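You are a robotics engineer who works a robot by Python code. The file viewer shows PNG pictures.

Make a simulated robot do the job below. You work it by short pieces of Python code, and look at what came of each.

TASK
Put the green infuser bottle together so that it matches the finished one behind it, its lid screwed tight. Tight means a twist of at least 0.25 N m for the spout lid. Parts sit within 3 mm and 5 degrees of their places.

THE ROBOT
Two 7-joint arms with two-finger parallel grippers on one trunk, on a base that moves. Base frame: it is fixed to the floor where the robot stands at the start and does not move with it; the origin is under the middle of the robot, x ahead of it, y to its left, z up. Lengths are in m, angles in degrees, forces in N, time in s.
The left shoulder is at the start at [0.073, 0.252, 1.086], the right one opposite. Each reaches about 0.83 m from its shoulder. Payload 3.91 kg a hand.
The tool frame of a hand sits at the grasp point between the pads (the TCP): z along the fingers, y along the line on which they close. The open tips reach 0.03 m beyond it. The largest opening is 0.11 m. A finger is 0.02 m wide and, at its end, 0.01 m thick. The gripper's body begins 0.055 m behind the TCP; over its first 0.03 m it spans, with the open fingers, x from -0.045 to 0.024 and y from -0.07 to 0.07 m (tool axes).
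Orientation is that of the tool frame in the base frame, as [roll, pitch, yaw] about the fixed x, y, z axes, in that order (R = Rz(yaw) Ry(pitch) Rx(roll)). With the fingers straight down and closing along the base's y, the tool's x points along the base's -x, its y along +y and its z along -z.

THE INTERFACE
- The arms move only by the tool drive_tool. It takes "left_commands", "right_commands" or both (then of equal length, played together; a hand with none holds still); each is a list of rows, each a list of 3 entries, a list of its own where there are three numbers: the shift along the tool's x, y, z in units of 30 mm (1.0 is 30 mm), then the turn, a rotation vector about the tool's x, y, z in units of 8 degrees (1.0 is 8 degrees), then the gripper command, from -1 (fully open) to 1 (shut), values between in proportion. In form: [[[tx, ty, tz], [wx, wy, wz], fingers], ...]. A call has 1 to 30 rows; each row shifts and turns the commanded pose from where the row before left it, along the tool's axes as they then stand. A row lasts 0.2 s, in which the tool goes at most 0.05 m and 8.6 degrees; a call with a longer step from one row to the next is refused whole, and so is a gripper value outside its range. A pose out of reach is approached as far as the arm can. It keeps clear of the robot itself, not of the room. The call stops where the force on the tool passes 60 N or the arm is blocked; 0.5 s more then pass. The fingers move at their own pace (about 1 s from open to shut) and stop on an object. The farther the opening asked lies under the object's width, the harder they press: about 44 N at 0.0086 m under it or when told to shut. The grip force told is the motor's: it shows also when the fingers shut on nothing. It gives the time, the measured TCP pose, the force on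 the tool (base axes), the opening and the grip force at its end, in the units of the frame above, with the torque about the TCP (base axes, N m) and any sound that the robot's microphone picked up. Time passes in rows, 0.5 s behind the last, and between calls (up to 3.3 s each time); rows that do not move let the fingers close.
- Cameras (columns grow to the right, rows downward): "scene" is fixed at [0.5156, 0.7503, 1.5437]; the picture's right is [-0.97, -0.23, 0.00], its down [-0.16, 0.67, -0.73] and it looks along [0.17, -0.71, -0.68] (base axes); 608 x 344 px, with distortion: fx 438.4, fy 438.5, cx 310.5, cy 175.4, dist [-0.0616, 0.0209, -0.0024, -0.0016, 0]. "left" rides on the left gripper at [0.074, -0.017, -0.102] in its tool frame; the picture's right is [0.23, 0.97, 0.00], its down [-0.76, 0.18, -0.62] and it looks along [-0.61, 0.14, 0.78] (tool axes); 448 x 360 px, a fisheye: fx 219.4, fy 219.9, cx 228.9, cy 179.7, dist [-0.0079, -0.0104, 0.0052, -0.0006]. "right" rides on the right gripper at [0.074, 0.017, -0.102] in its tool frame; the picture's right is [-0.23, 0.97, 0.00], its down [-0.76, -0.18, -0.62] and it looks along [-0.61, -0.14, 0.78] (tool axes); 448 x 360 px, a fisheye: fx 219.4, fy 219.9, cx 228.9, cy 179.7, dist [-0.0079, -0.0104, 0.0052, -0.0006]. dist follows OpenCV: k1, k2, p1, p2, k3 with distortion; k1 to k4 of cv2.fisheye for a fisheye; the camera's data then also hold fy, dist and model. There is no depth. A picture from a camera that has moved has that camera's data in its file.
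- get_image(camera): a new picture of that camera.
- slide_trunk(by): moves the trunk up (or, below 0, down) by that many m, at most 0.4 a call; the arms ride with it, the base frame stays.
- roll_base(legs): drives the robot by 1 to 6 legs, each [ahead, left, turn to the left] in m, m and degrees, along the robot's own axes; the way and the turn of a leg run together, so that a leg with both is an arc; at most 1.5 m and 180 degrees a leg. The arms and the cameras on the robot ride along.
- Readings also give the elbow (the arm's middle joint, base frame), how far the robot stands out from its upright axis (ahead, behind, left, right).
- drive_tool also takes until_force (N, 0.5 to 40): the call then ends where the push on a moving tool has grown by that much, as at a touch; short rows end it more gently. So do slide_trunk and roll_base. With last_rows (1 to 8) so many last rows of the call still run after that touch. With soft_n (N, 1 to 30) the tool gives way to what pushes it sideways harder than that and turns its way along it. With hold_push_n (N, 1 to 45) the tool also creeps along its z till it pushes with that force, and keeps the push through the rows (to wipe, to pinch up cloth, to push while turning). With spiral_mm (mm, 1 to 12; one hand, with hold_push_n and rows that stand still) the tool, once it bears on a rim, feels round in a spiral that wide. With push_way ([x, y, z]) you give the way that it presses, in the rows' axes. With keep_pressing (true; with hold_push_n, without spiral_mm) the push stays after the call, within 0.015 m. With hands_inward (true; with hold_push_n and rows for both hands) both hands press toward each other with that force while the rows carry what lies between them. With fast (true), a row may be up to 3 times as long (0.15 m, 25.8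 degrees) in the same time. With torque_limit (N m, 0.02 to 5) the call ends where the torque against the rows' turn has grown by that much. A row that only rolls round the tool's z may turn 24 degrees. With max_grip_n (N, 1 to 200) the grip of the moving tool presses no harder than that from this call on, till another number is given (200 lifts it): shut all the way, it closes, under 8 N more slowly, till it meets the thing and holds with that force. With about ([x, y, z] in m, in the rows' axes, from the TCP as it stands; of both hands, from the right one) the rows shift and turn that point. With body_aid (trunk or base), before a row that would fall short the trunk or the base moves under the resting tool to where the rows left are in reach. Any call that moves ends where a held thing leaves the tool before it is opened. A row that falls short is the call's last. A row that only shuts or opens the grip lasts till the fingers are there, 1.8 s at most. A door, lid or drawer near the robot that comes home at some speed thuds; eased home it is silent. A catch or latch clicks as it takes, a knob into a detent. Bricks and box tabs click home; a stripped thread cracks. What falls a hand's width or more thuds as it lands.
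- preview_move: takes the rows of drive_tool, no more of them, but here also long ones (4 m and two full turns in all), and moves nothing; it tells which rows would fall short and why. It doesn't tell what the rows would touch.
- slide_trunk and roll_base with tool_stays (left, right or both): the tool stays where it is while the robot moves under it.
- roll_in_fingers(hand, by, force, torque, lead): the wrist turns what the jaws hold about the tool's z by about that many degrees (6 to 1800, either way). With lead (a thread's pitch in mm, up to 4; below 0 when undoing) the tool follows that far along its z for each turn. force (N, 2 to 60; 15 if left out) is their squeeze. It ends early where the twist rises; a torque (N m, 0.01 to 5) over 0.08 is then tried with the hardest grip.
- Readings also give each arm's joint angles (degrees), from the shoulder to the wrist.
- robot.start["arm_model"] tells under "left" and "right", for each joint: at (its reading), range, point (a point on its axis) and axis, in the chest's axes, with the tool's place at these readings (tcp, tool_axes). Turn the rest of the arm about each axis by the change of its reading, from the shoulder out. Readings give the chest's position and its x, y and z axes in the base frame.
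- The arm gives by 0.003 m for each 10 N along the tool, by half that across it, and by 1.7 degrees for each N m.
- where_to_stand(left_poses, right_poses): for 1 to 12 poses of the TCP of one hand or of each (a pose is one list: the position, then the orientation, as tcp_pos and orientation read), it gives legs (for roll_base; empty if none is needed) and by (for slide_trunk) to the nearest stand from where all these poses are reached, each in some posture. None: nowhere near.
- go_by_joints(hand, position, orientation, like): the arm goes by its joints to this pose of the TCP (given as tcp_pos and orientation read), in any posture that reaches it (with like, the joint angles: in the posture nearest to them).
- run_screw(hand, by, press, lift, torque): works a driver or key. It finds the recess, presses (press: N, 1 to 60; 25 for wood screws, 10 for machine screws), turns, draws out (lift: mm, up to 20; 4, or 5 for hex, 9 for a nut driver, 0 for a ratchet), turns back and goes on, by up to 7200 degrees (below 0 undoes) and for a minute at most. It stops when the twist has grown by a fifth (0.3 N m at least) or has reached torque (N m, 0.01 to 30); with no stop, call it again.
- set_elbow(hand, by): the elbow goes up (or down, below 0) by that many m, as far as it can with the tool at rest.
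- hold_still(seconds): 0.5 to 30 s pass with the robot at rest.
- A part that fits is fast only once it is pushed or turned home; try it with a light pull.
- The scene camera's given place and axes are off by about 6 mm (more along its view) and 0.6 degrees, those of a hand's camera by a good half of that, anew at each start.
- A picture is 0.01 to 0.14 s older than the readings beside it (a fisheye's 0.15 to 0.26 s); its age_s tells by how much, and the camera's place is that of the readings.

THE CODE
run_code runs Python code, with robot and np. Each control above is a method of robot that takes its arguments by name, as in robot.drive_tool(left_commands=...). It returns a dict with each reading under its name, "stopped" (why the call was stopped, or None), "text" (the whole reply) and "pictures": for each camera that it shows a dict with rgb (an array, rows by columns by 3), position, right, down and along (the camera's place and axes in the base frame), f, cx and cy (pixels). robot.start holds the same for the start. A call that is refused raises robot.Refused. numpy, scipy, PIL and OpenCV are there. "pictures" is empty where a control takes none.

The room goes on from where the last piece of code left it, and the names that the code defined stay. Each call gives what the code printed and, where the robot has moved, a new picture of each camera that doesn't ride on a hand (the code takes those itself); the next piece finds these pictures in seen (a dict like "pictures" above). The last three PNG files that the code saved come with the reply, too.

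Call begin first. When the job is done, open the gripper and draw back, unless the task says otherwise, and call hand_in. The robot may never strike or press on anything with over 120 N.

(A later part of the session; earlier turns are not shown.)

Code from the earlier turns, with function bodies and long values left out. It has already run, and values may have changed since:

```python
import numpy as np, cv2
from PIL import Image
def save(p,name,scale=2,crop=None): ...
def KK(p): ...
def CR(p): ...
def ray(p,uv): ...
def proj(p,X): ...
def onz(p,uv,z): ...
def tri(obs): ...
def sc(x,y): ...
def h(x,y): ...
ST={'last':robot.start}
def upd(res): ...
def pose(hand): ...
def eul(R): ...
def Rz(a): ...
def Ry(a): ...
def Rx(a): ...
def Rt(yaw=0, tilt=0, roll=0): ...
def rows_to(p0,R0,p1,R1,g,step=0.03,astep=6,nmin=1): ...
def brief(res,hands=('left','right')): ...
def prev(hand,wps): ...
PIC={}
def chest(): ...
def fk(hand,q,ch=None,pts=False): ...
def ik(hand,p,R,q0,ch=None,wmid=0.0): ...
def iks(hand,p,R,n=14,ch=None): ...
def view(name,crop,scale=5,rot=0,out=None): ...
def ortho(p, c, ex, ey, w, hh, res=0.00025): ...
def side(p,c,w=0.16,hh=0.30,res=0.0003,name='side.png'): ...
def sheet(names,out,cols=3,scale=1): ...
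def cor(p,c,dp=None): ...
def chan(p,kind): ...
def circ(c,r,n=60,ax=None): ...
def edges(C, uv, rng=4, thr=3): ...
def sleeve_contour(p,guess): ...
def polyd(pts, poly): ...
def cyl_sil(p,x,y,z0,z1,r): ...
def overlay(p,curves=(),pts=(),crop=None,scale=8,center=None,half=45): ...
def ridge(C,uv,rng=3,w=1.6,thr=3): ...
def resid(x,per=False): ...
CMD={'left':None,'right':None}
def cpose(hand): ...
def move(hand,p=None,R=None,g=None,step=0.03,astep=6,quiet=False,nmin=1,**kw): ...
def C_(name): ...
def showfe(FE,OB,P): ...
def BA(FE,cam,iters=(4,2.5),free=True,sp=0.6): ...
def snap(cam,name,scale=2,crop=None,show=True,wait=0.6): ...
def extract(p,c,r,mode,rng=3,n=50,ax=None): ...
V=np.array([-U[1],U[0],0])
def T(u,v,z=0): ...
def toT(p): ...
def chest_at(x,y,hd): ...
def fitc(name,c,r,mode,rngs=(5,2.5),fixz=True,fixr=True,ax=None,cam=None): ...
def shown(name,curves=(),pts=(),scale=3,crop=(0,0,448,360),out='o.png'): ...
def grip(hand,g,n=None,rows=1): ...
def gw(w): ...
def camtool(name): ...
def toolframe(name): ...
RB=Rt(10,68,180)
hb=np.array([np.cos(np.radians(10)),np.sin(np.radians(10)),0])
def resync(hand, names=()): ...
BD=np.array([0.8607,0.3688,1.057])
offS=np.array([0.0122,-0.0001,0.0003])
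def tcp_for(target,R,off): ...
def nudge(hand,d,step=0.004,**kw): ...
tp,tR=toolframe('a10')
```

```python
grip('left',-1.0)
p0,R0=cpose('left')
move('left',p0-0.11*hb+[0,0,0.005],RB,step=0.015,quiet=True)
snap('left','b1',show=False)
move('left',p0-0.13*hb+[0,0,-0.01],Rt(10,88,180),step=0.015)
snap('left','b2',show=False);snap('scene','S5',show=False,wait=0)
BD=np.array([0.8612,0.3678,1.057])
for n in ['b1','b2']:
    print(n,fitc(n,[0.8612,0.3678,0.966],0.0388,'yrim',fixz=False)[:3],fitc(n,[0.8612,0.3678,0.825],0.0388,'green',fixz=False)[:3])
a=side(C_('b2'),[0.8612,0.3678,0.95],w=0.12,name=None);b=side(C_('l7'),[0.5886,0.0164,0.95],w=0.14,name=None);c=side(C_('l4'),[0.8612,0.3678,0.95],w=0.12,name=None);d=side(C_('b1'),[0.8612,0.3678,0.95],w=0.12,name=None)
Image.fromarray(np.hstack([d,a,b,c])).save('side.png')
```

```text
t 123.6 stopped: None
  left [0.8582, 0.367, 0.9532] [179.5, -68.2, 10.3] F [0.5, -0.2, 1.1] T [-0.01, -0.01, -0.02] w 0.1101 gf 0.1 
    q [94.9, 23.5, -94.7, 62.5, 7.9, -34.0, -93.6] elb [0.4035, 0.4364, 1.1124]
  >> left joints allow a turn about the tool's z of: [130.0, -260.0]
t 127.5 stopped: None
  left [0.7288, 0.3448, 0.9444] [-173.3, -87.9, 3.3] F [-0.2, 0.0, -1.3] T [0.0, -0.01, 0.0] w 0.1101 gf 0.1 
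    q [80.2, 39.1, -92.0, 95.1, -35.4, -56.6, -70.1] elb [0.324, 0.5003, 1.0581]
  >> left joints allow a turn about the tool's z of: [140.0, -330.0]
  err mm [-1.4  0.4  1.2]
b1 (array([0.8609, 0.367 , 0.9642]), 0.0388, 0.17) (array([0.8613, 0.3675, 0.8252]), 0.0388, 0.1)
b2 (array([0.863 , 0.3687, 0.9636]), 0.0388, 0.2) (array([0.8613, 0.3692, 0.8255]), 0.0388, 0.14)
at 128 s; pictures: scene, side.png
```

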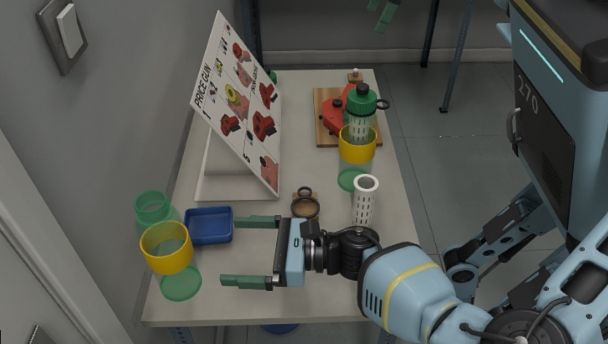

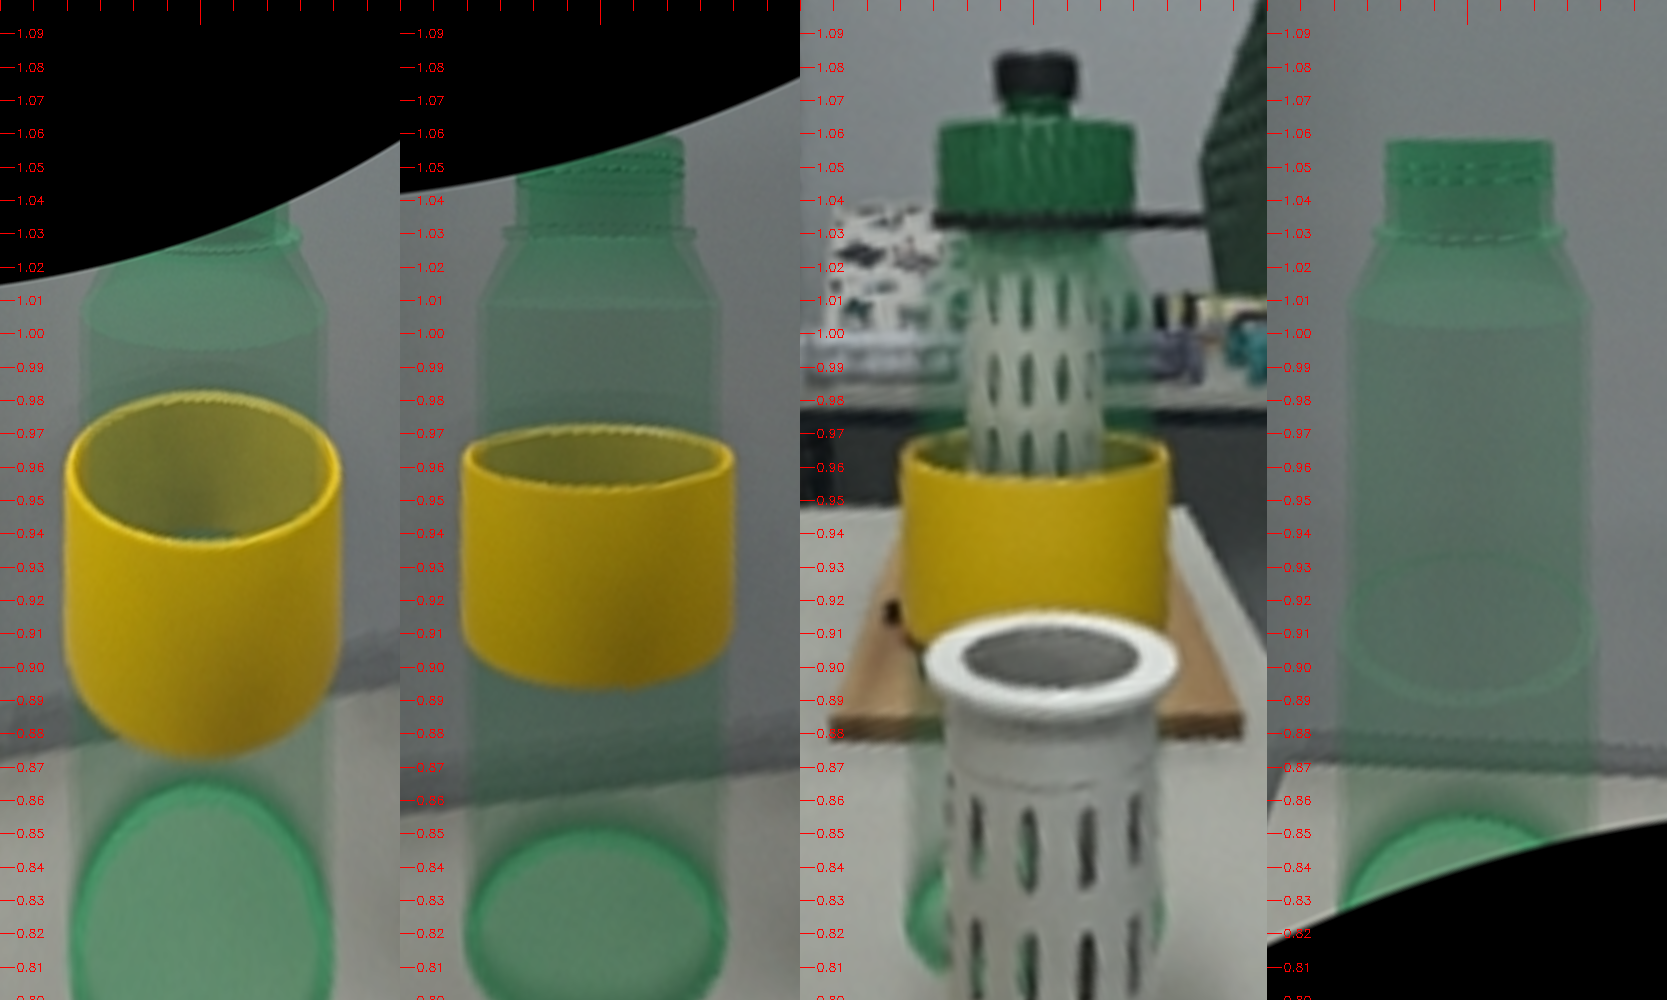

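```python
BD=np.array([0.8613,0.3680,1.057])
GB=np.r_[BD[:2],0.991]-0.005*hb
move('left',GB-0.10*hb,RB,quiet=True)
move('left',GB,RB,step=0.01,until_force=3)
snap('left','b3',show=False);tp,tR=toolframe('b3');print(tp)
print(fitc('b3',[0.8612,0.3678,0.964],0.0388,'yrim',fixz=False)[:3])
shown('b3',[circ(BD,0.0248),circ(BD-[0,0,0.093],0.0388)],scale=2)
```

```text
t 133.7 stopped: None
  left [0.8574, 0.3698, 0.9901] [-180.0, -67.8, 10.4] F [0.2, 0.2, -0.4] T [0.0, -0.05, 0.02] w 0.1101 gf 0.1 
    q [97.7, 25.4, -92.7, 66.5, 14.2, -37.1, -100.1] elb [0.4034, 0.444, 1.1294]
  >> left joints allow a turn about the tool's z of: [120.0, -270.0]
  err mm [ 1.   2.7 -0.9]
[0.8565 0.3683 0.9913]
(array([0.8621, 0.3678, 0.9655]), 0.0388, 0.14)
at 134 s; pictures: scene, o.png
```

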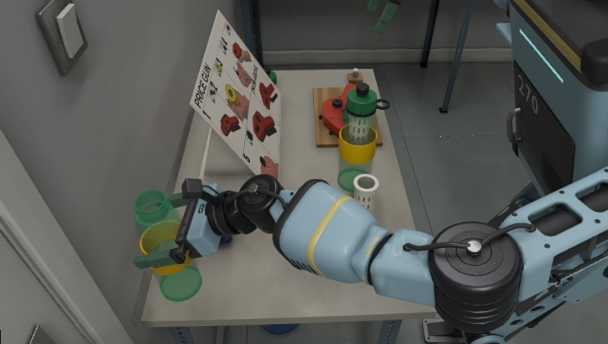

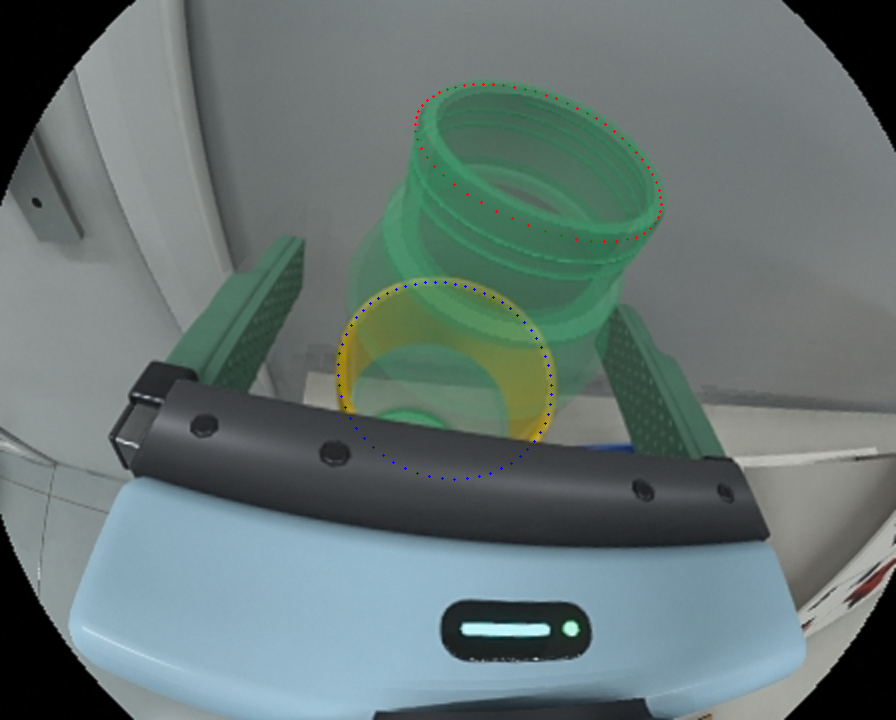

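```python
nudge('left',[0,-0.001,0],quiet=True)
grip('left',1.0,20)
snap('left','b4',show=False);tp0,tR0=toolframe('b4')
W=T(0.29,-0.07);print('W',W)
p0,R0=cpose('left')
move('left',p0+[0,0,0.02],RB,step=0.007)
move('left',np.r_[W[:2],1.011]-0.005*hb,RB,step=0.012)
snap('left','b5',show=False)
print(np.abs(PIC['b5']['rgb'].astype(int)-PIC['b4']['rgb'])[40:200,200:330].mean())
sheet(['b4','b5'],'sh.png',2,1.6)
```

```text
t 137.2 stopped: None
  left [0.8564, 0.3684, 0.9898] [-179.9, -67.9, 10.3] F [-0.1, -0.2, -0.6] T [0.04, 0.02, 0.02] w 0.0722 gf 16.8 
    q [97.6, 25.5, -92.7, 66.9, 14.1, -37.5, -100.0] elb [0.4042, 0.4443, 1.1285]
  >> left joints allow a turn about the tool's z of: [120.0, -270.0]
W [0.6855 0.3212 0.    ]
t 138.7 stopped: None
  left [0.8566, 0.3666, 1.0121] [180.0, -67.9, 10.4] F [0.3, -0.7, -2.1] T [0.01, 0.0, 0.0] w 0.0722 gf 16.7 
    q [99.8, 26.2, -92.8, 68.6, 17.2, -38.7, -101.9] elb [0.4023, 0.4516, 1.1406]
  >> left joints allow a turn about the tool's z of: [120.0, -270.0]
  err mm [0.2 0.5 1.1]
t 142.3 stopped: None
  left [0.6816, 0.3197, 1.0118] [180.0, -67.9, 10.4] F [0.3, -0.2, -1.1] T [0.0, 0.01, 0.0] w 0.0722 gf 16.8 
    q [96.0, 45.3, -93.2, 116.6, 6.1, -66.8, -91.5] elb [0.3214, 0.5263, 1.1316]
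  >> left joints allow a turn about the tool's z of: [120.0, -290.0]
  err mm [ 1.  -0.6  0.8]
8.25463141025641
at 143 s; pictures: scene, sh.png
```

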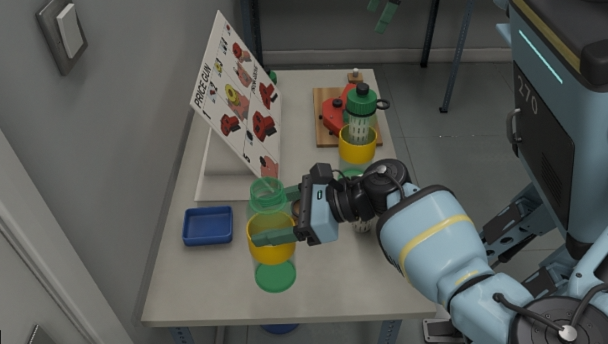

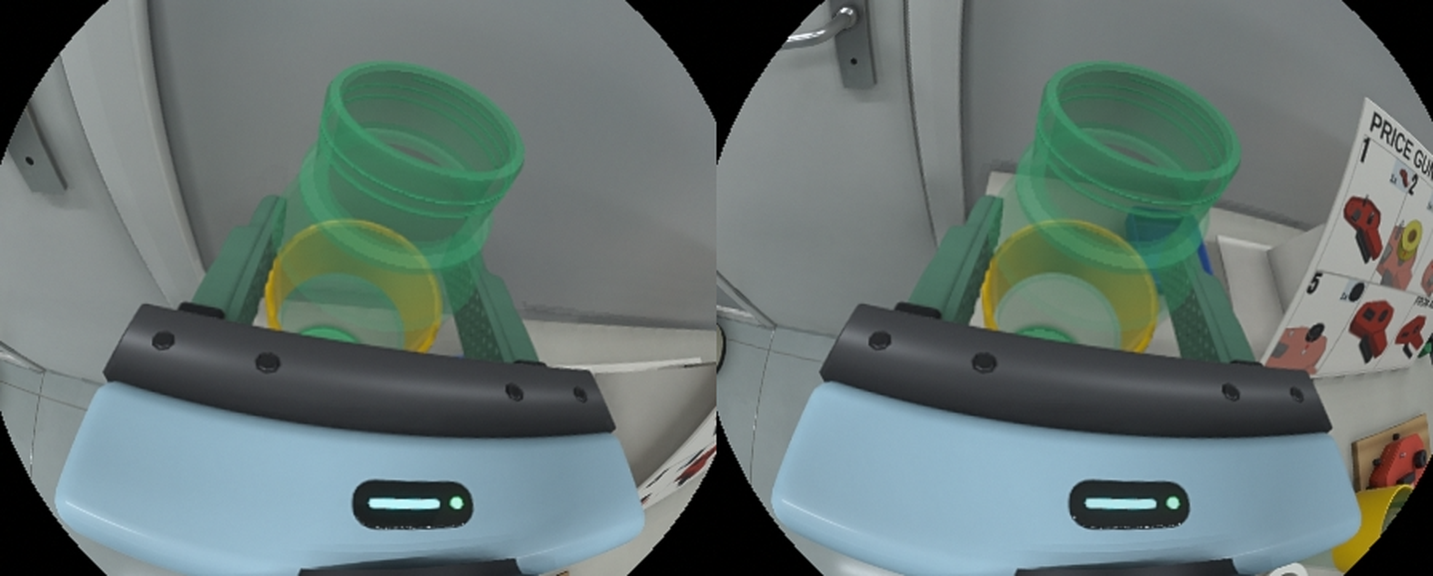

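```python
nudge('left',[0,0,-0.014],step=0.005,quiet=True)
nudge('left',[0,0,-0.014],step=0.001,until_force=3)
grip('left',gw(0.082));grip('left',-1.0)
p0,R0=cpose('left')
move('left',p0+[0,0,0.004],RB,quiet=True)
move('left',p0-0.085*hb+[0,0,0.04],RB,step=0.015)
snap('left','b6',show=False)
c=fitc('b6',np.r_[W[:2],0.964],0.0388,'yrim',fixz=False);print(c[:3])
shown('b6',[circ(np.r_[c[0][:2],1.057],0.0248),circ(c[0],0.0388)],scale=2)
# loop direction on the finished one
print('ref loop',tri([(C_('S0'),sc(1051,217)),(PIC['r1'],(750/3,327/3)),(C_('l1'),h(78,178))]))
```

```text
t 146.9 stopped: stopped in row 12 (left hand): the force on the tool changed by as much as was asked; the commanded pose now lies on the row's line, as far along as the tool got
  left [0.6798, 0.318, 0.9906] [-179.6, -67.8, 10.1] F [0.0, 0.4, -0.1] T [0.07, 0.0, -0.04] w 0.0722 gf 16.7 
    q [93.7, 44.7, -94.9, 115.2, 2.4, -65.9, -89.2] elb [0.3212, 0.5254, 1.1233]
  >> left joints allow a turn about the tool's z of: [120.0, -280.0]
  >> stopped in row 12 (left hand): the force on the tool changed by as much as was asked; the commanded pose now lies on the row's line, as far along as the tool got
  err mm [-0.8 -2.3  7.6]
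t 147.5 stopped: None
  left [0.6809, 0.3201, 0.9907] [-179.6, -67.8, 10.0] F [0.3, -0.1, 0.3] T [-0.01, 0.02, -0.02] w 0.0822 gf 0.2 
    q [93.7, 44.8, -94.9, 115.0, 2.5, -65.6, -89.3] elb [0.3212, 0.5254, 1.1233]
  >> left joints allow a turn about the tool's z of: [120.0, -280.0]
t 148.1 stopped: None
  left [0.6809, 0.3201, 0.9908] [-179.6, -67.8, 10.0] F [-0.4, 1.3, 0.6] T [-0.02, -0.02, 0.02] w 0.1099 gf 0.0 
    q [93.7, 44.8, -94.9, 115.0, 2.5, -65.6, -89.3] elb [0.3215, 0.5261, 1.1233]
  >> left joints allow a turn about the tool's z of: [120.0, -280.0]
t 150.5 stopped: None
  left [0.5953, 0.3055, 1.0304] [-179.6, -68.0, 9.5] F [-0.1, 0.4, -0.5] T [0.02, 0.0, 0.0] w 0.1099 gf 0.0 
    q [94.4, 52.3, -93.6, 135.0, 3.7, -77.7, -90.3] elb [0.2815, 0.5478, 1.1365]
  >> left joints allow a turn about the tool's z of: [120.0, -310.0]
  err mm [-1.9  0.2 -0.4]
(array([0.6856, 0.3198, 0.9641]), 0.0388, 0.11)
ref loop (array([ 0.5446, -0.006 ,  1.0398]), [array([-1. ,  2.1]), array([ 1.5, -1.6]), array([-3.1,  1.4])])
at 151 s; pictures: scene, o.png
```

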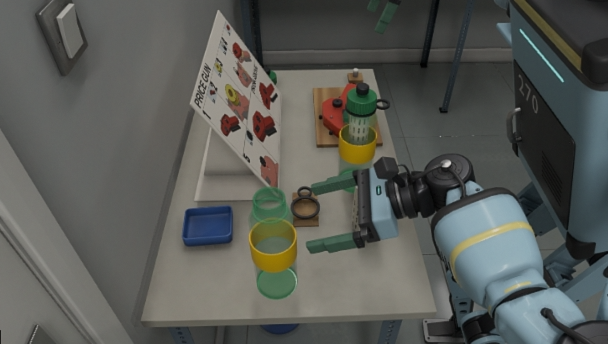

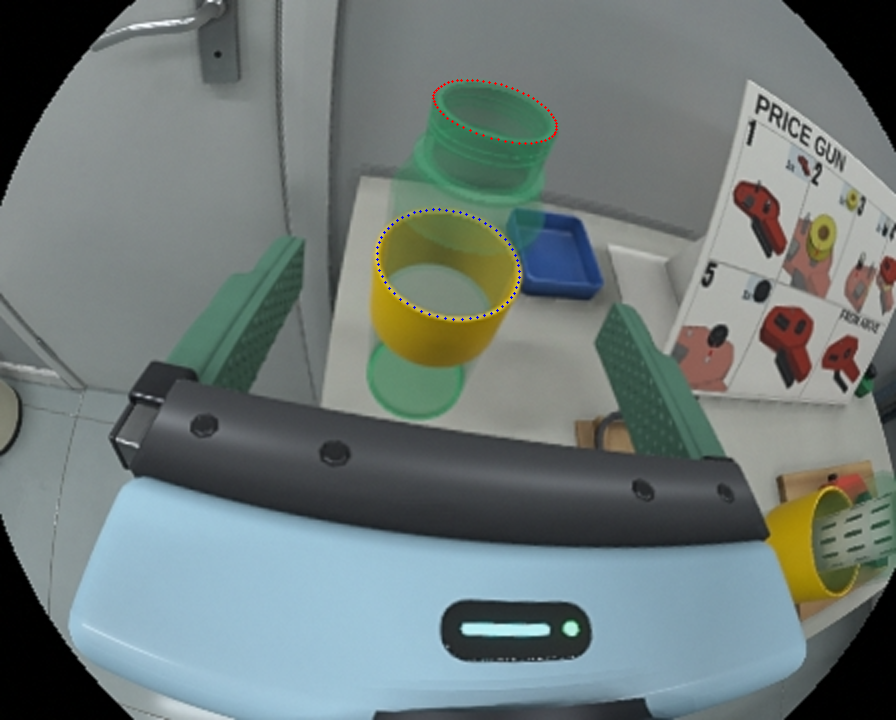

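```python
W=np.array([0.6856,0.3202,1.057]);REF=np.array([0.5886,0.0160,0]);BK=np.array([0.5523,0.1442,0.9525]);RI=np.array([0.6766,0.1345,0.841])
move('left',[0.59,0.31,1.14],Rt(0,55,180),quiet=True)
res=upd(robot.slide_trunk(by=0.055));CMD['left']=None;CMD['right']=None;print(res['chest position'],res['trunk travel left (down, up)'],pose('left')[0])
def segdist(a,b,c,d):
    t=np.linspace(0,1,30)[:,None];A=a+(b-a)*t;B=c+(d-c)*t;return np.linalg.norm(A[:,None]-B[None],axis=2).min()
def clear(hand,q,ch=None,obs=None):
    p,R,P=fk(hand,q,ch,True);sh,el,wr=P[1],P[3],P[5];d=(wr-el)/np.linalg.norm(wr-el)
    caps=[('upper',sh,el,0.065),('fore',el,wr-d*0.11,0.068),('wrist',wr-d*0.1,wr,0.048),('hand',wr,p-R[:,2]*0.11,0.045),('cam',p+R@[0.08,-0.017*(1 if hand=='left' else -1),-0.11],p+R@[0.04,0,-0.13],0.027)]
    obs=obs or {'W':(np.r_[W[:2],0.85],np.r_[W[:2],1.035],0.036),'ref':(np.r_[REF[:2],0.85],np.r_[REF[:2],1.055],0.04)}
    return {k:min([(round(segdist(a,b,c,d_)-r-ro,3),nm) for nm,a,b,r in caps]) for k,(c,d_,ro) in obs.items()}
for dv in [0,-0.08]:
    bx,by,bh=ST['last']['robot x, y, heading'];B=np.array([bx,by,0])+dv*V;ch=chest_at(B[0],B[1],bh)
    for nm,P,R in [('ring',[0.677,0.134,0.865],Rt(-74.7,0,0)),('W ring',[0.6856,0.32,1.06],Rt(-155,0,0)),('W hi',[0.6856,0.32,1.21],Rt(-30,0,0)),('basket',[0.552,0.144,0.97],Rt(15,0,0))]:
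        q,e,mg=ik('left',np.array(P),R,[110,20,-95,70,85,-85,-20],ch);print(dv,nm,np.round(q),round(e,2),round(mg),clear('left',q,ch))
```

```text
[0.148, -0.0022, 1.2592] [-0.509, 0.005] [0.5896 0.3087 1.1927]
0 ring [ 76.  -5. -86.  41.  70. -77. -42.] 0.0 18 {'W': (np.float64(0.06), 'cam'), 'ref': (np.float64(0.057), 'wrist')}
0 W ring [  99.   20.  -94.   58.   93.  -88. -132.] 0.0 27 {'W': (np.float64(0.054), 'hand'), 'ref': (np.float64(0.254), 'hand')}
0 W hi [115.  16. -98.  50. 105. -98. -11.] 0.0 17 {'W': (np.float64(0.204), 'hand'), 'ref': (np.float64(0.33), 'hand')}
0 basket [ 92.  18. -99.  96.  83. -80.  79.] 0.0 35 {'W': (np.float64(0.145), 'hand'), 'ref': (np.float64(0.05), 'hand')}
-0.08 ring [ 76.  10. -88.  57.  72. -77. -41.] 0.0 33 {'W': (np.float64(0.06), 'cam'), 'ref': (np.float64(0.058), 'wrist')}
-0.08 W ring [  99.   29.  -93.   61.   92.  -88. -138.] 0.0 27 {'W': (np.float64(0.054), 'hand'), 'ref': (np.float64(0.254), 'hand')}
-0.08 W hi [116.  25. -99.  53. 104. -98. -18.] 0.0 17 {'W': (np.float64(0.204), 'hand'), 'ref': (np.float64(0.33), 'hand')}
-0.08 basket [ 91.  31. -98. 104.  81. -80.  74.] 0.0 35 {'W': (np.float64(0.145), 'hand'), 'ref': (np.float64(0.05), 'hand')}
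at 154 s; pictures: scene
```

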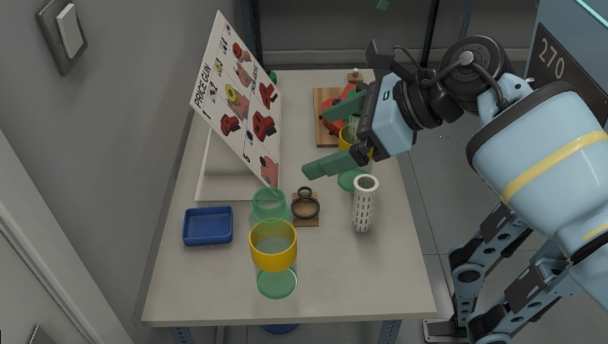

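```python
RR=Rt(-74.7,0,0)
move('left',[0.60,0.27,1.17],Rt(0,25,130),quiet=True)
move('left',[0.655,0.17,1.13],RR,g=gw(0.080));print(clear('left',ST['last']['left_joint angles']))
move('left',[0.672,0.140,1.0],RR,step=0.02,until_force=5);print(clear('left',ST['last']['left_joint angles']))
snap('left','d1',show=False)
c=fitc('d1',RI,0.0287,'ring');print(c[:3])
shown('d1',[circ(c[0],0.0287)],scale=2)
```

```text
t 158.7 stopped: None
  left [0.6538, 0.1705, 1.1329] [-179.9, -0.3, 105.3] F [-0.1, 0.7, -0.1] T [0.01, -0.02, 0.01] w 0.0803 gf 0.0 
    q [97.6, 9.2, -76.3, 68.5, 84.4, -102.7, -31.2] elb [0.4166, 0.3546, 1.2622]
  >> left joints allow a turn about the tool's z of: [140.0, -200.0]
  err mm [-1.2  0.5  2.9]
{'W': (np.float64(0.169), 'cam'), 'ref': (np.float64(0.168), 'hand')}
t 164.5 stopped: None
  left [0.6717, 0.1419, 1.0029] [-179.9, -0.3, 105.2] F [0.4, 0.3, 0.4] T [0.0, -0.01, -0.01] w 0.0803 gf 0.0 
    q [87.3, 3.3, -82.3, 60.1, 77.0, -90.8, -33.9] elb [0.4191, 0.323, 1.1936]
  >> left joints allow a turn about the tool's z of: [130.0, -210.0]
  err mm [-0.3  1.9  2.9]
{'W': (np.float64(0.077), 'cam'), 'ref': (np.float64(0.078), 'hand')}
(array([0.6778, 0.1331, 0.841 ]), 0.0287, 0.34)
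at 165 s; pictures: scene, o.png
```

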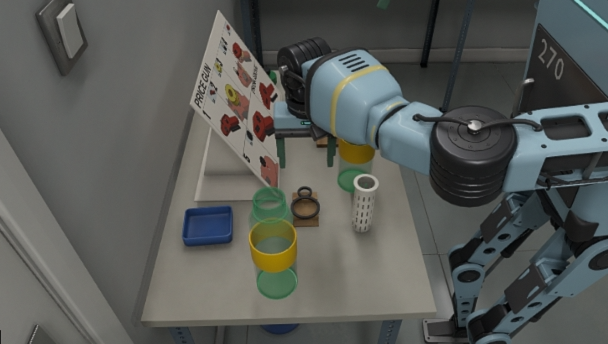

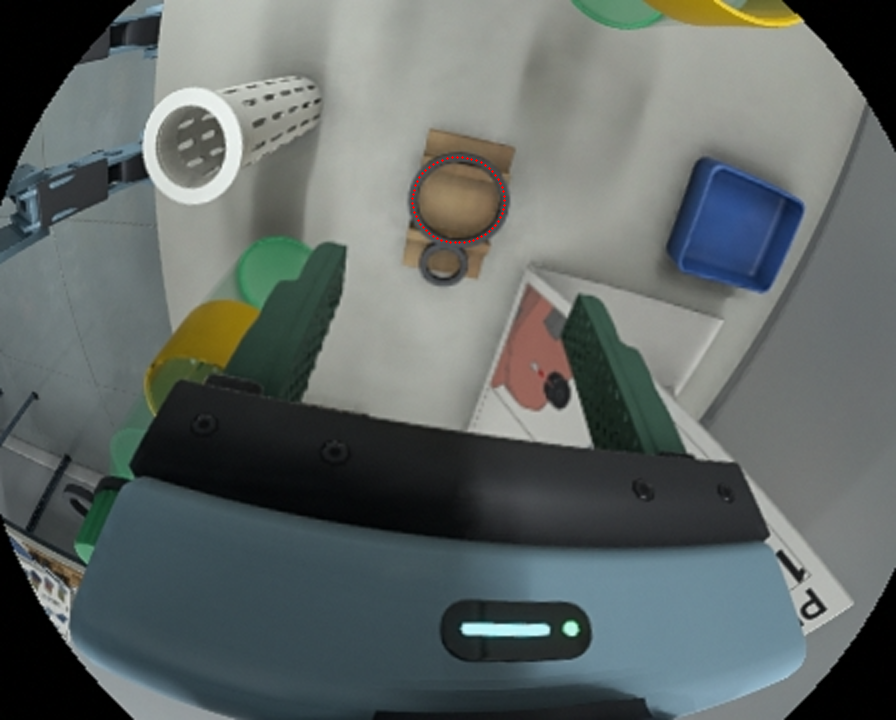

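```python
resync('left',['d1'])
move('left',[0.6766,0.1345,0.905],RR,g=gw(0.076),step=0.02,until_force=4);print(clear('left',ST['last']['left_joint angles']))
snap('left','d2',show=False);tp,tR=toolframe('d2');print('tcp',tp)
def topview(name,c,w=0.12,res=0.0002,rs=(),ex=None,ey=None):
    im=ortho(C_(name),c,ex if ex is not None else [0,-1,0],ey if ey is not None else [1,0,0],w,w,res).copy();n=im.shape[0]//2
    for rr in rs: cv2.circle(im,(n*16,n*16),int(rr/res*16),(255,0,0),1,cv2.LINE_AA,4)
    return im
print(fitc('d2',RI,0.0287,'ring',fixz=False)[:3])
Image.fromarray(np.hstack([topview('d2',RI,0.14,rs=(0.026,0.0315)),topview('d1',RI,0.14,rs=(0.026,0.0315))])).save('o.png')
save(PIC['d2'],'d2.png',2)
```

```text
resync [0.2 1.8 3.2]
t 169.6 stopped: None
  left [0.6747, 0.1325, 0.9034] [-179.9, -0.3, 105.2] F [-0.3, 0.2, 0.7] T [-0.01, -0.02, -0.02] w 0.0766 gf 0.0 
    q [79.8, -1.7, -86.9, 49.3, 73.3, -80.9, -38.1] elb [0.4136, 0.2895, 1.1503]
  >> left joints allow a turn about the tool's z of: [130.0, -220.0]
  err mm [-1.9 -2.  -1.6]
{'W': (np.float64(0.062), 'cam'), 'ref': (np.float64(0.06), 'hand')}
tcp [0.6736 0.1314 0.9034]
(array([0.6767, 0.1328, 0.838 ]), 0.0287, 0.1)
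at 170 s; pictures: scene, o.png, d2.png
```

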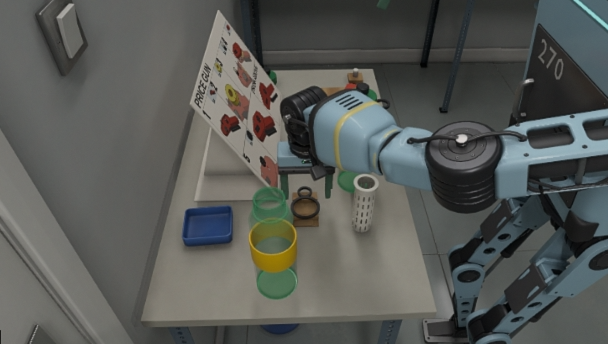

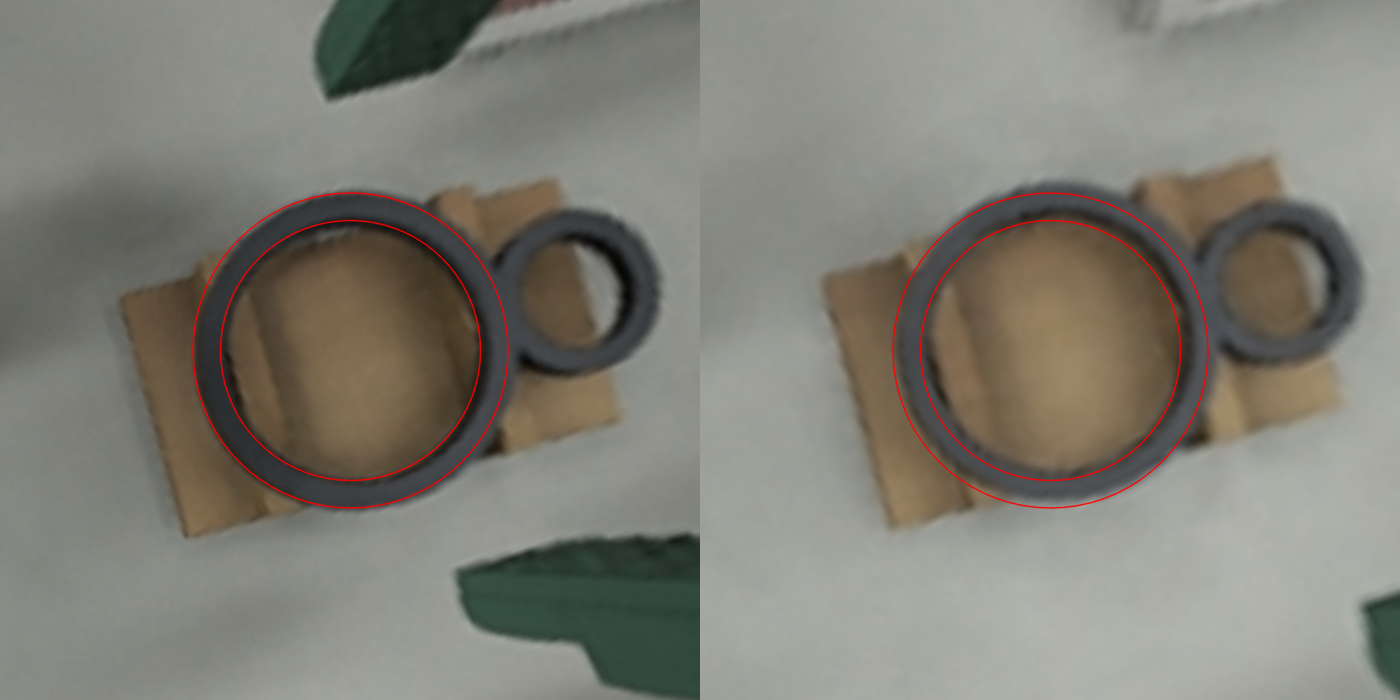

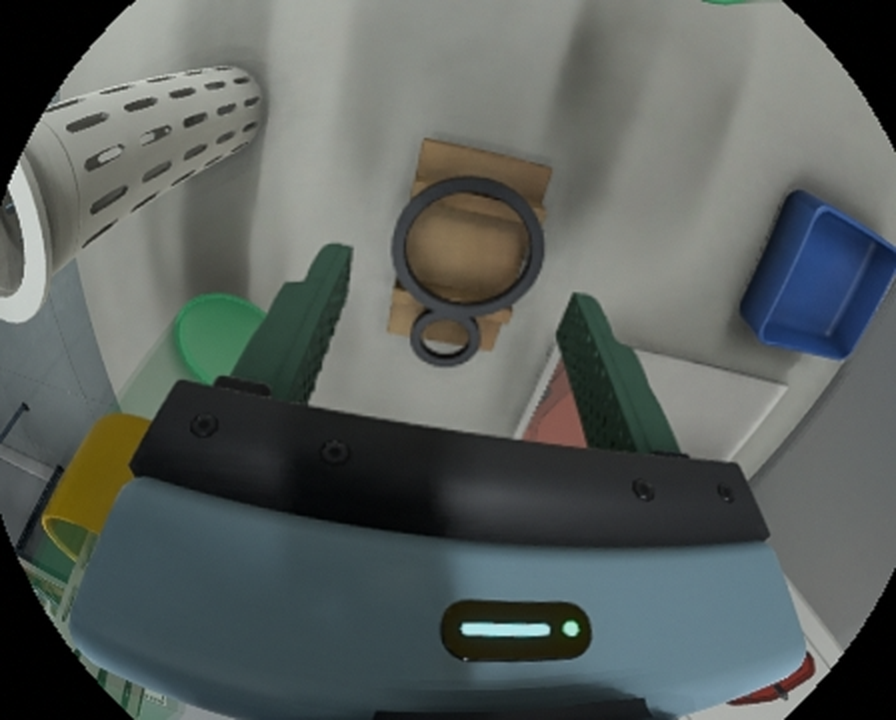

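```python
nudge('left',[0.0028,0.0026,-0.02],step=0.007,quiet=True)
nudge('left',[0,0,-0.019],step=0.003,until_force=3)
snap('left','d3',show=False);tp,tR=toolframe('d3');print('tcp',tp)
print(fitc('d3',RI-[0,0,0.002],0.0287,'ring',fixz=False)[:3])
Image.fromarray(np.hstack([topview('d3',RI,0.14,rs=(0.026,0.0315))])).save('o.png')
save(PIC['d3'],'d3.png',2);snap('scene','S6',8,(260,150,350,240),wait=0);
```

```text
t 172.9 stopped: None
  left [0.6786, 0.1362, 0.8661] [-179.9, -0.3, 105.2] F [-0.6, -0.5, 0.6] T [-0.01, -0.03, 0.02] w 0.0766 gf 0.1 
    q [76.6, -4.8, -87.2, 41.0, 71.9, -77.0, -42.6] elb [0.4126, 0.2666, 1.1328]
  >> left joints allow a turn about the tool's z of: [130.0, -220.0]
  err mm [-0.8 -0.9  0.1]
tcp [0.6775 0.1366 0.8652]
(array([0.6773, 0.1339, 0.8379]), 0.0287, 0.12)
at 174 s; pictures: scene, o.png, d3.png, S6.png
```

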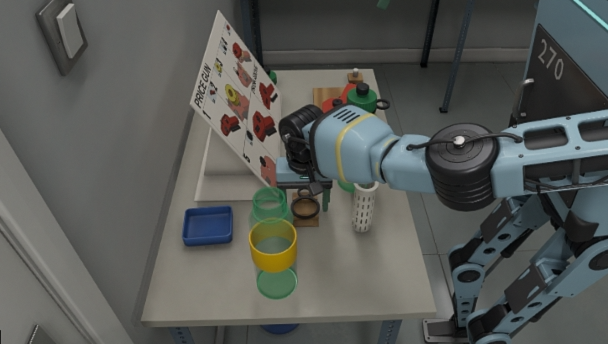

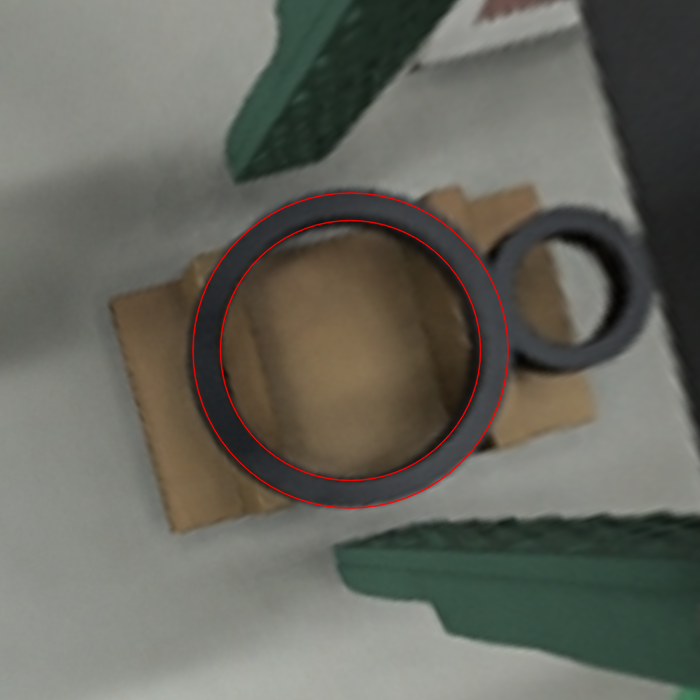

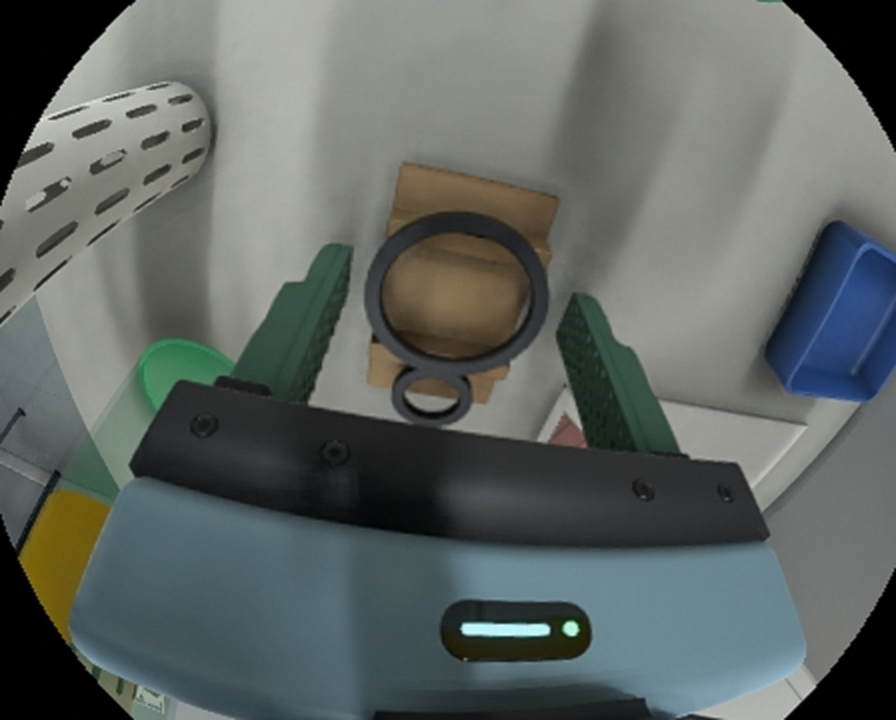

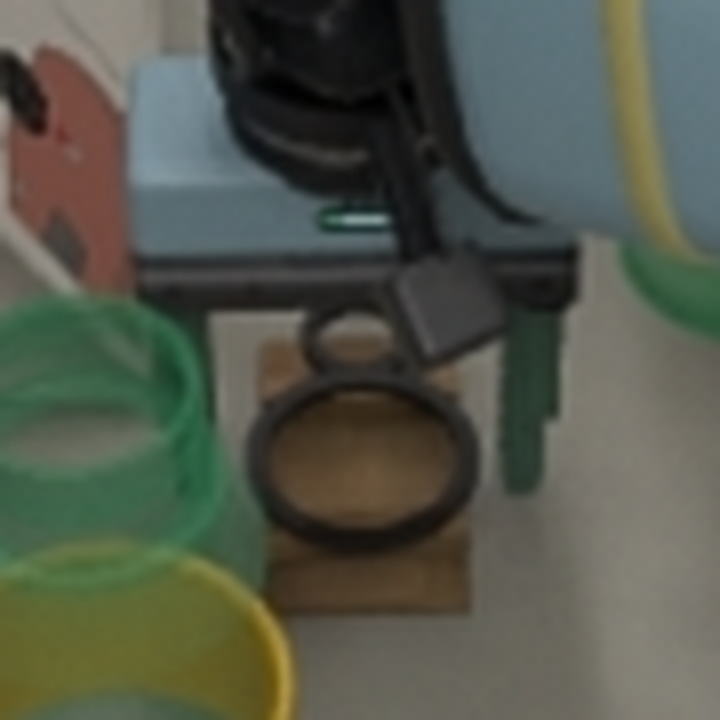

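```python
nudge('left',-0.002*V+[-0.0005,0,-0.0035],step=0.001,until_force=3)
grip('left',1.0,12)
snap('left','d4',show=False);tp,tR=toolframe('d4');c=fitc('d4',RI-[0,0,0.002],0.0287,'ring',fixz=False);print(tp,c[:3],tR.T@(c[0]-tp))
nudge('left',[0,0,0.03],step=0.005)
snap('left','d5',show=False);tp,tR=toolframe('d5');c=fitc('d5',RI+[0,0,0.028],0.0287,'ring',fixz=False);print(tp,c[:3],tR.T@(c[0]-tp))
Image.fromarray(np.hstack([overlay(PIC[n],crop=(150,80,310,230),scale=5) for n in ['d4','d5']])).save('o.png')
```

```text
t 174.8 stopped: None
  left [0.6781, 0.1346, 0.8604] [-179.9, -0.3, 105.2] F [-0.4, 0.0, 1.3] T [0.02, 0.0, -0.04] w 0.0766 gf 0.2 
    q [76.2, -5.7, -87.2, 39.3, 71.8, -76.4, -43.3] elb [0.4149, 0.2645, 1.1318]
  >> left joints allow a turn about the tool's z of: [130.0, -220.0]
  err mm [-1.3 -0.6 -2.1]
t 176.2 stopped: None
  left [0.6781, 0.1345, 0.8605] [-179.9, -0.2, 105.1] F [-0.3, 0.4, 0.2] T [0.01, 0.03, 0.01] w 0.0634 gf 9.4 
    q [76.2, -5.7, -87.2, 39.4, 71.8, -76.4, -43.3] elb [0.4149, 0.2645, 1.1318]
  >> left joints allow a turn about the tool's z of: [130.0, -220.0]
[0.6784 0.134  0.8604] (array([0.6785, 0.1329, 0.8375]), 0.0287, 0.23) [-0.0011 -0.0001  0.023 ]
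t 178.5 stopped: None
  left [0.6781, 0.1345, 0.8927] [-180.0, -0.2, 105.1] F [0.1, 0.1, 0.6] T [-0.02, 0.02, 0.02] w 0.0634 gf 9.2 
    q [78.4, -2.9, -85.9, 46.0, 72.0, -80.0, -40.2] elb [0.4103, 0.2843, 1.1451]
  >> left joints allow a turn about the tool's z of: [130.0, -220.0]
  err mm [-1.3 -0.7  0.2]
[0.6774 0.134  0.8914] (array([0.6776, 0.1331, 0.869 ]), 0.0287, 0.21) [-0.0009 -0.      0.0223]
at 179 s; pictures: scene, o.png
```

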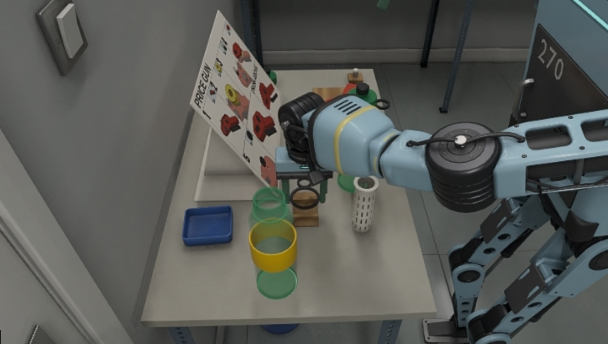

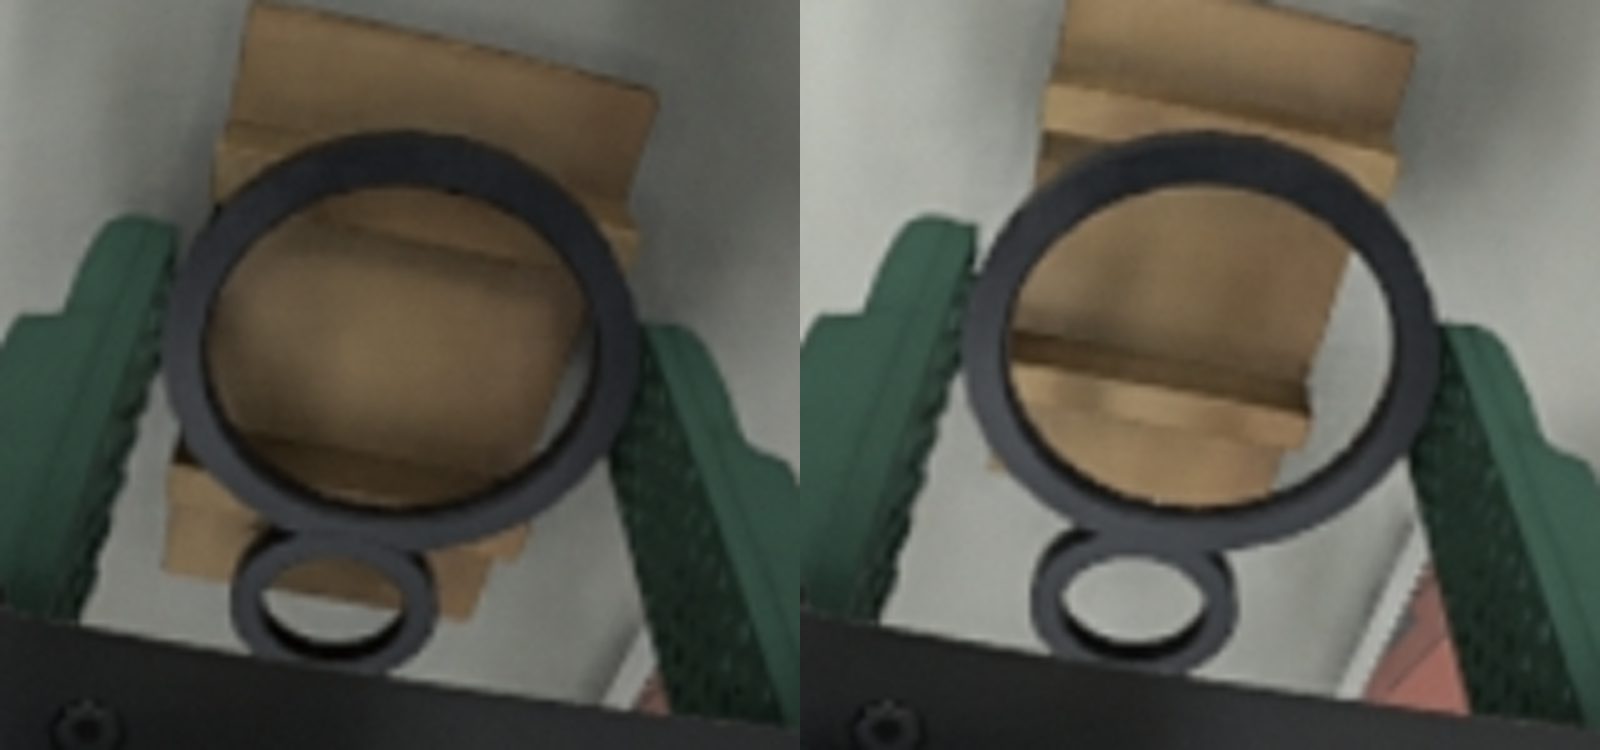

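```python
move('left',[0.675,0.138,1.0],RR,step=0.02,quiet=True)
move('left',[0.660,0.15,1.15],RR,step=0.02,quiet=True)
move('left',[0.62,0.13,1.17],Rt(-105,12,0),step=0.02)
snap('left','d6',show=False)
Image.fromarray(np.hstack([topview('d6',[0.5886,0.016,1.036],0.16,0.00025,rs=(0.032,)),topview('l1',[0.5886,0.016,1.036],0.16,0.00025,rs=(0.032,))])).save('o.png');save(PIC['d6'],'d6.png',2)
```

```text
t 184.3 stopped: None
  left [0.6189, 0.1286, 1.1689] [-179.8, 11.9, 74.9] F [0.1, -0.1, 0.3] T [0.0, 0.01, 0.01] w 0.0634 gf 8.9 
    q [96.6, 10.5, -69.3, 75.3, 93.2, -102.7, -54.0] elb [0.4099, 0.3653, 1.2562]
  >> left joints allow a turn about the tool's z of: [110.0, -230.0]
  err mm [-1.1 -1.4 -1.1]
at 185 s; pictures: scene, o.png, d6.png
```

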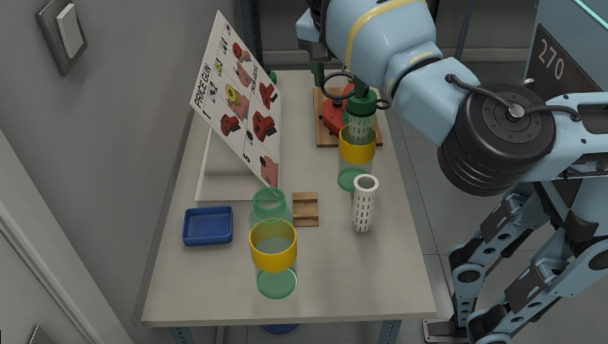

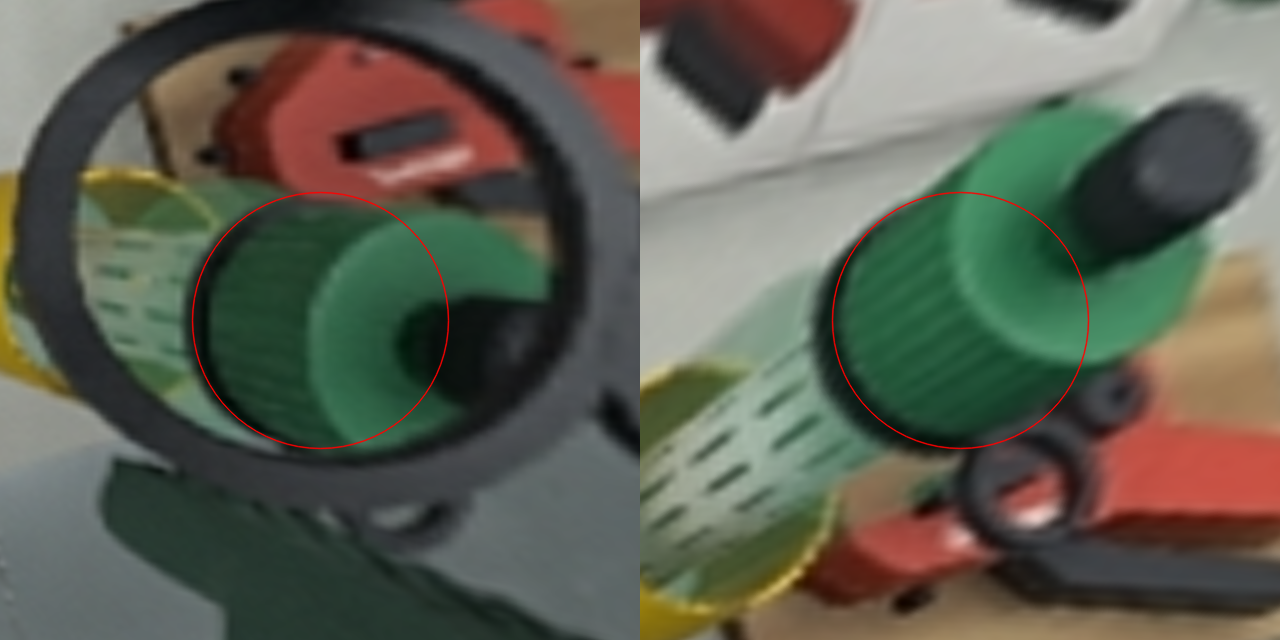

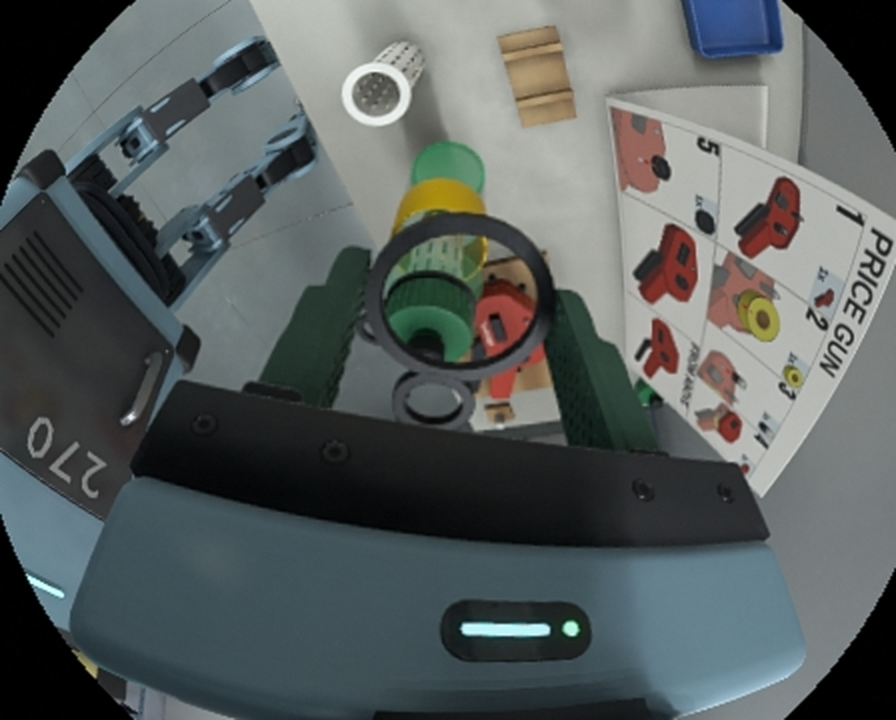

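```python
RW=Rt(-154,0,0)
move('left',[0.675,0.29,1.14],Rt(-140,0,0),step=0.02,quiet=True)
move('left',[0.6856,0.3202,1.125],RW,step=0.015,quiet=True)
snap('left','d7',show=False)
move('left',[0.6856,0.3202,1.091],RW,step=0.008,until_force=2)
snap('left','d8',show=False);tp,tR=toolframe('d8');print(tp)
offR=np.array([-0.0008,0,0.0205])
cr=tp+tR@offR
Image.fromarray(np.hstack([overlay(C_('d7'),[circ(W,0.0248),circ(W-[0,0,0.093],0.0388)],crop=(160,70,300,210),scale=6),overlay(C_('d8'),[circ(W,0.0248),circ(cr,0.032),circ(cr,0.026)],crop=(160,70,300,210),scale=6)])).save('o.png')
```

```text
t 190.5 stopped: None
  left [0.6855, 0.3191, 1.0912] [-180.0, 0.1, 26.1] F [0.5, 0.4, -0.6] T [0.02, 0.02, 0.05] w 0.0634 gf 9.0 
    q [94.4, 18.8, -76.8, 57.1, 80.5, -98.2, -131.7] elb [0.3908, 0.4066, 1.2414]
  >> left joints allow a turn about the tool's z of: [40.0, -310.0]
  err mm [-0.1 -1.1  0.2]
[0.6848 0.3191 1.0903]
at 191 s; pictures: scene, o.png
```

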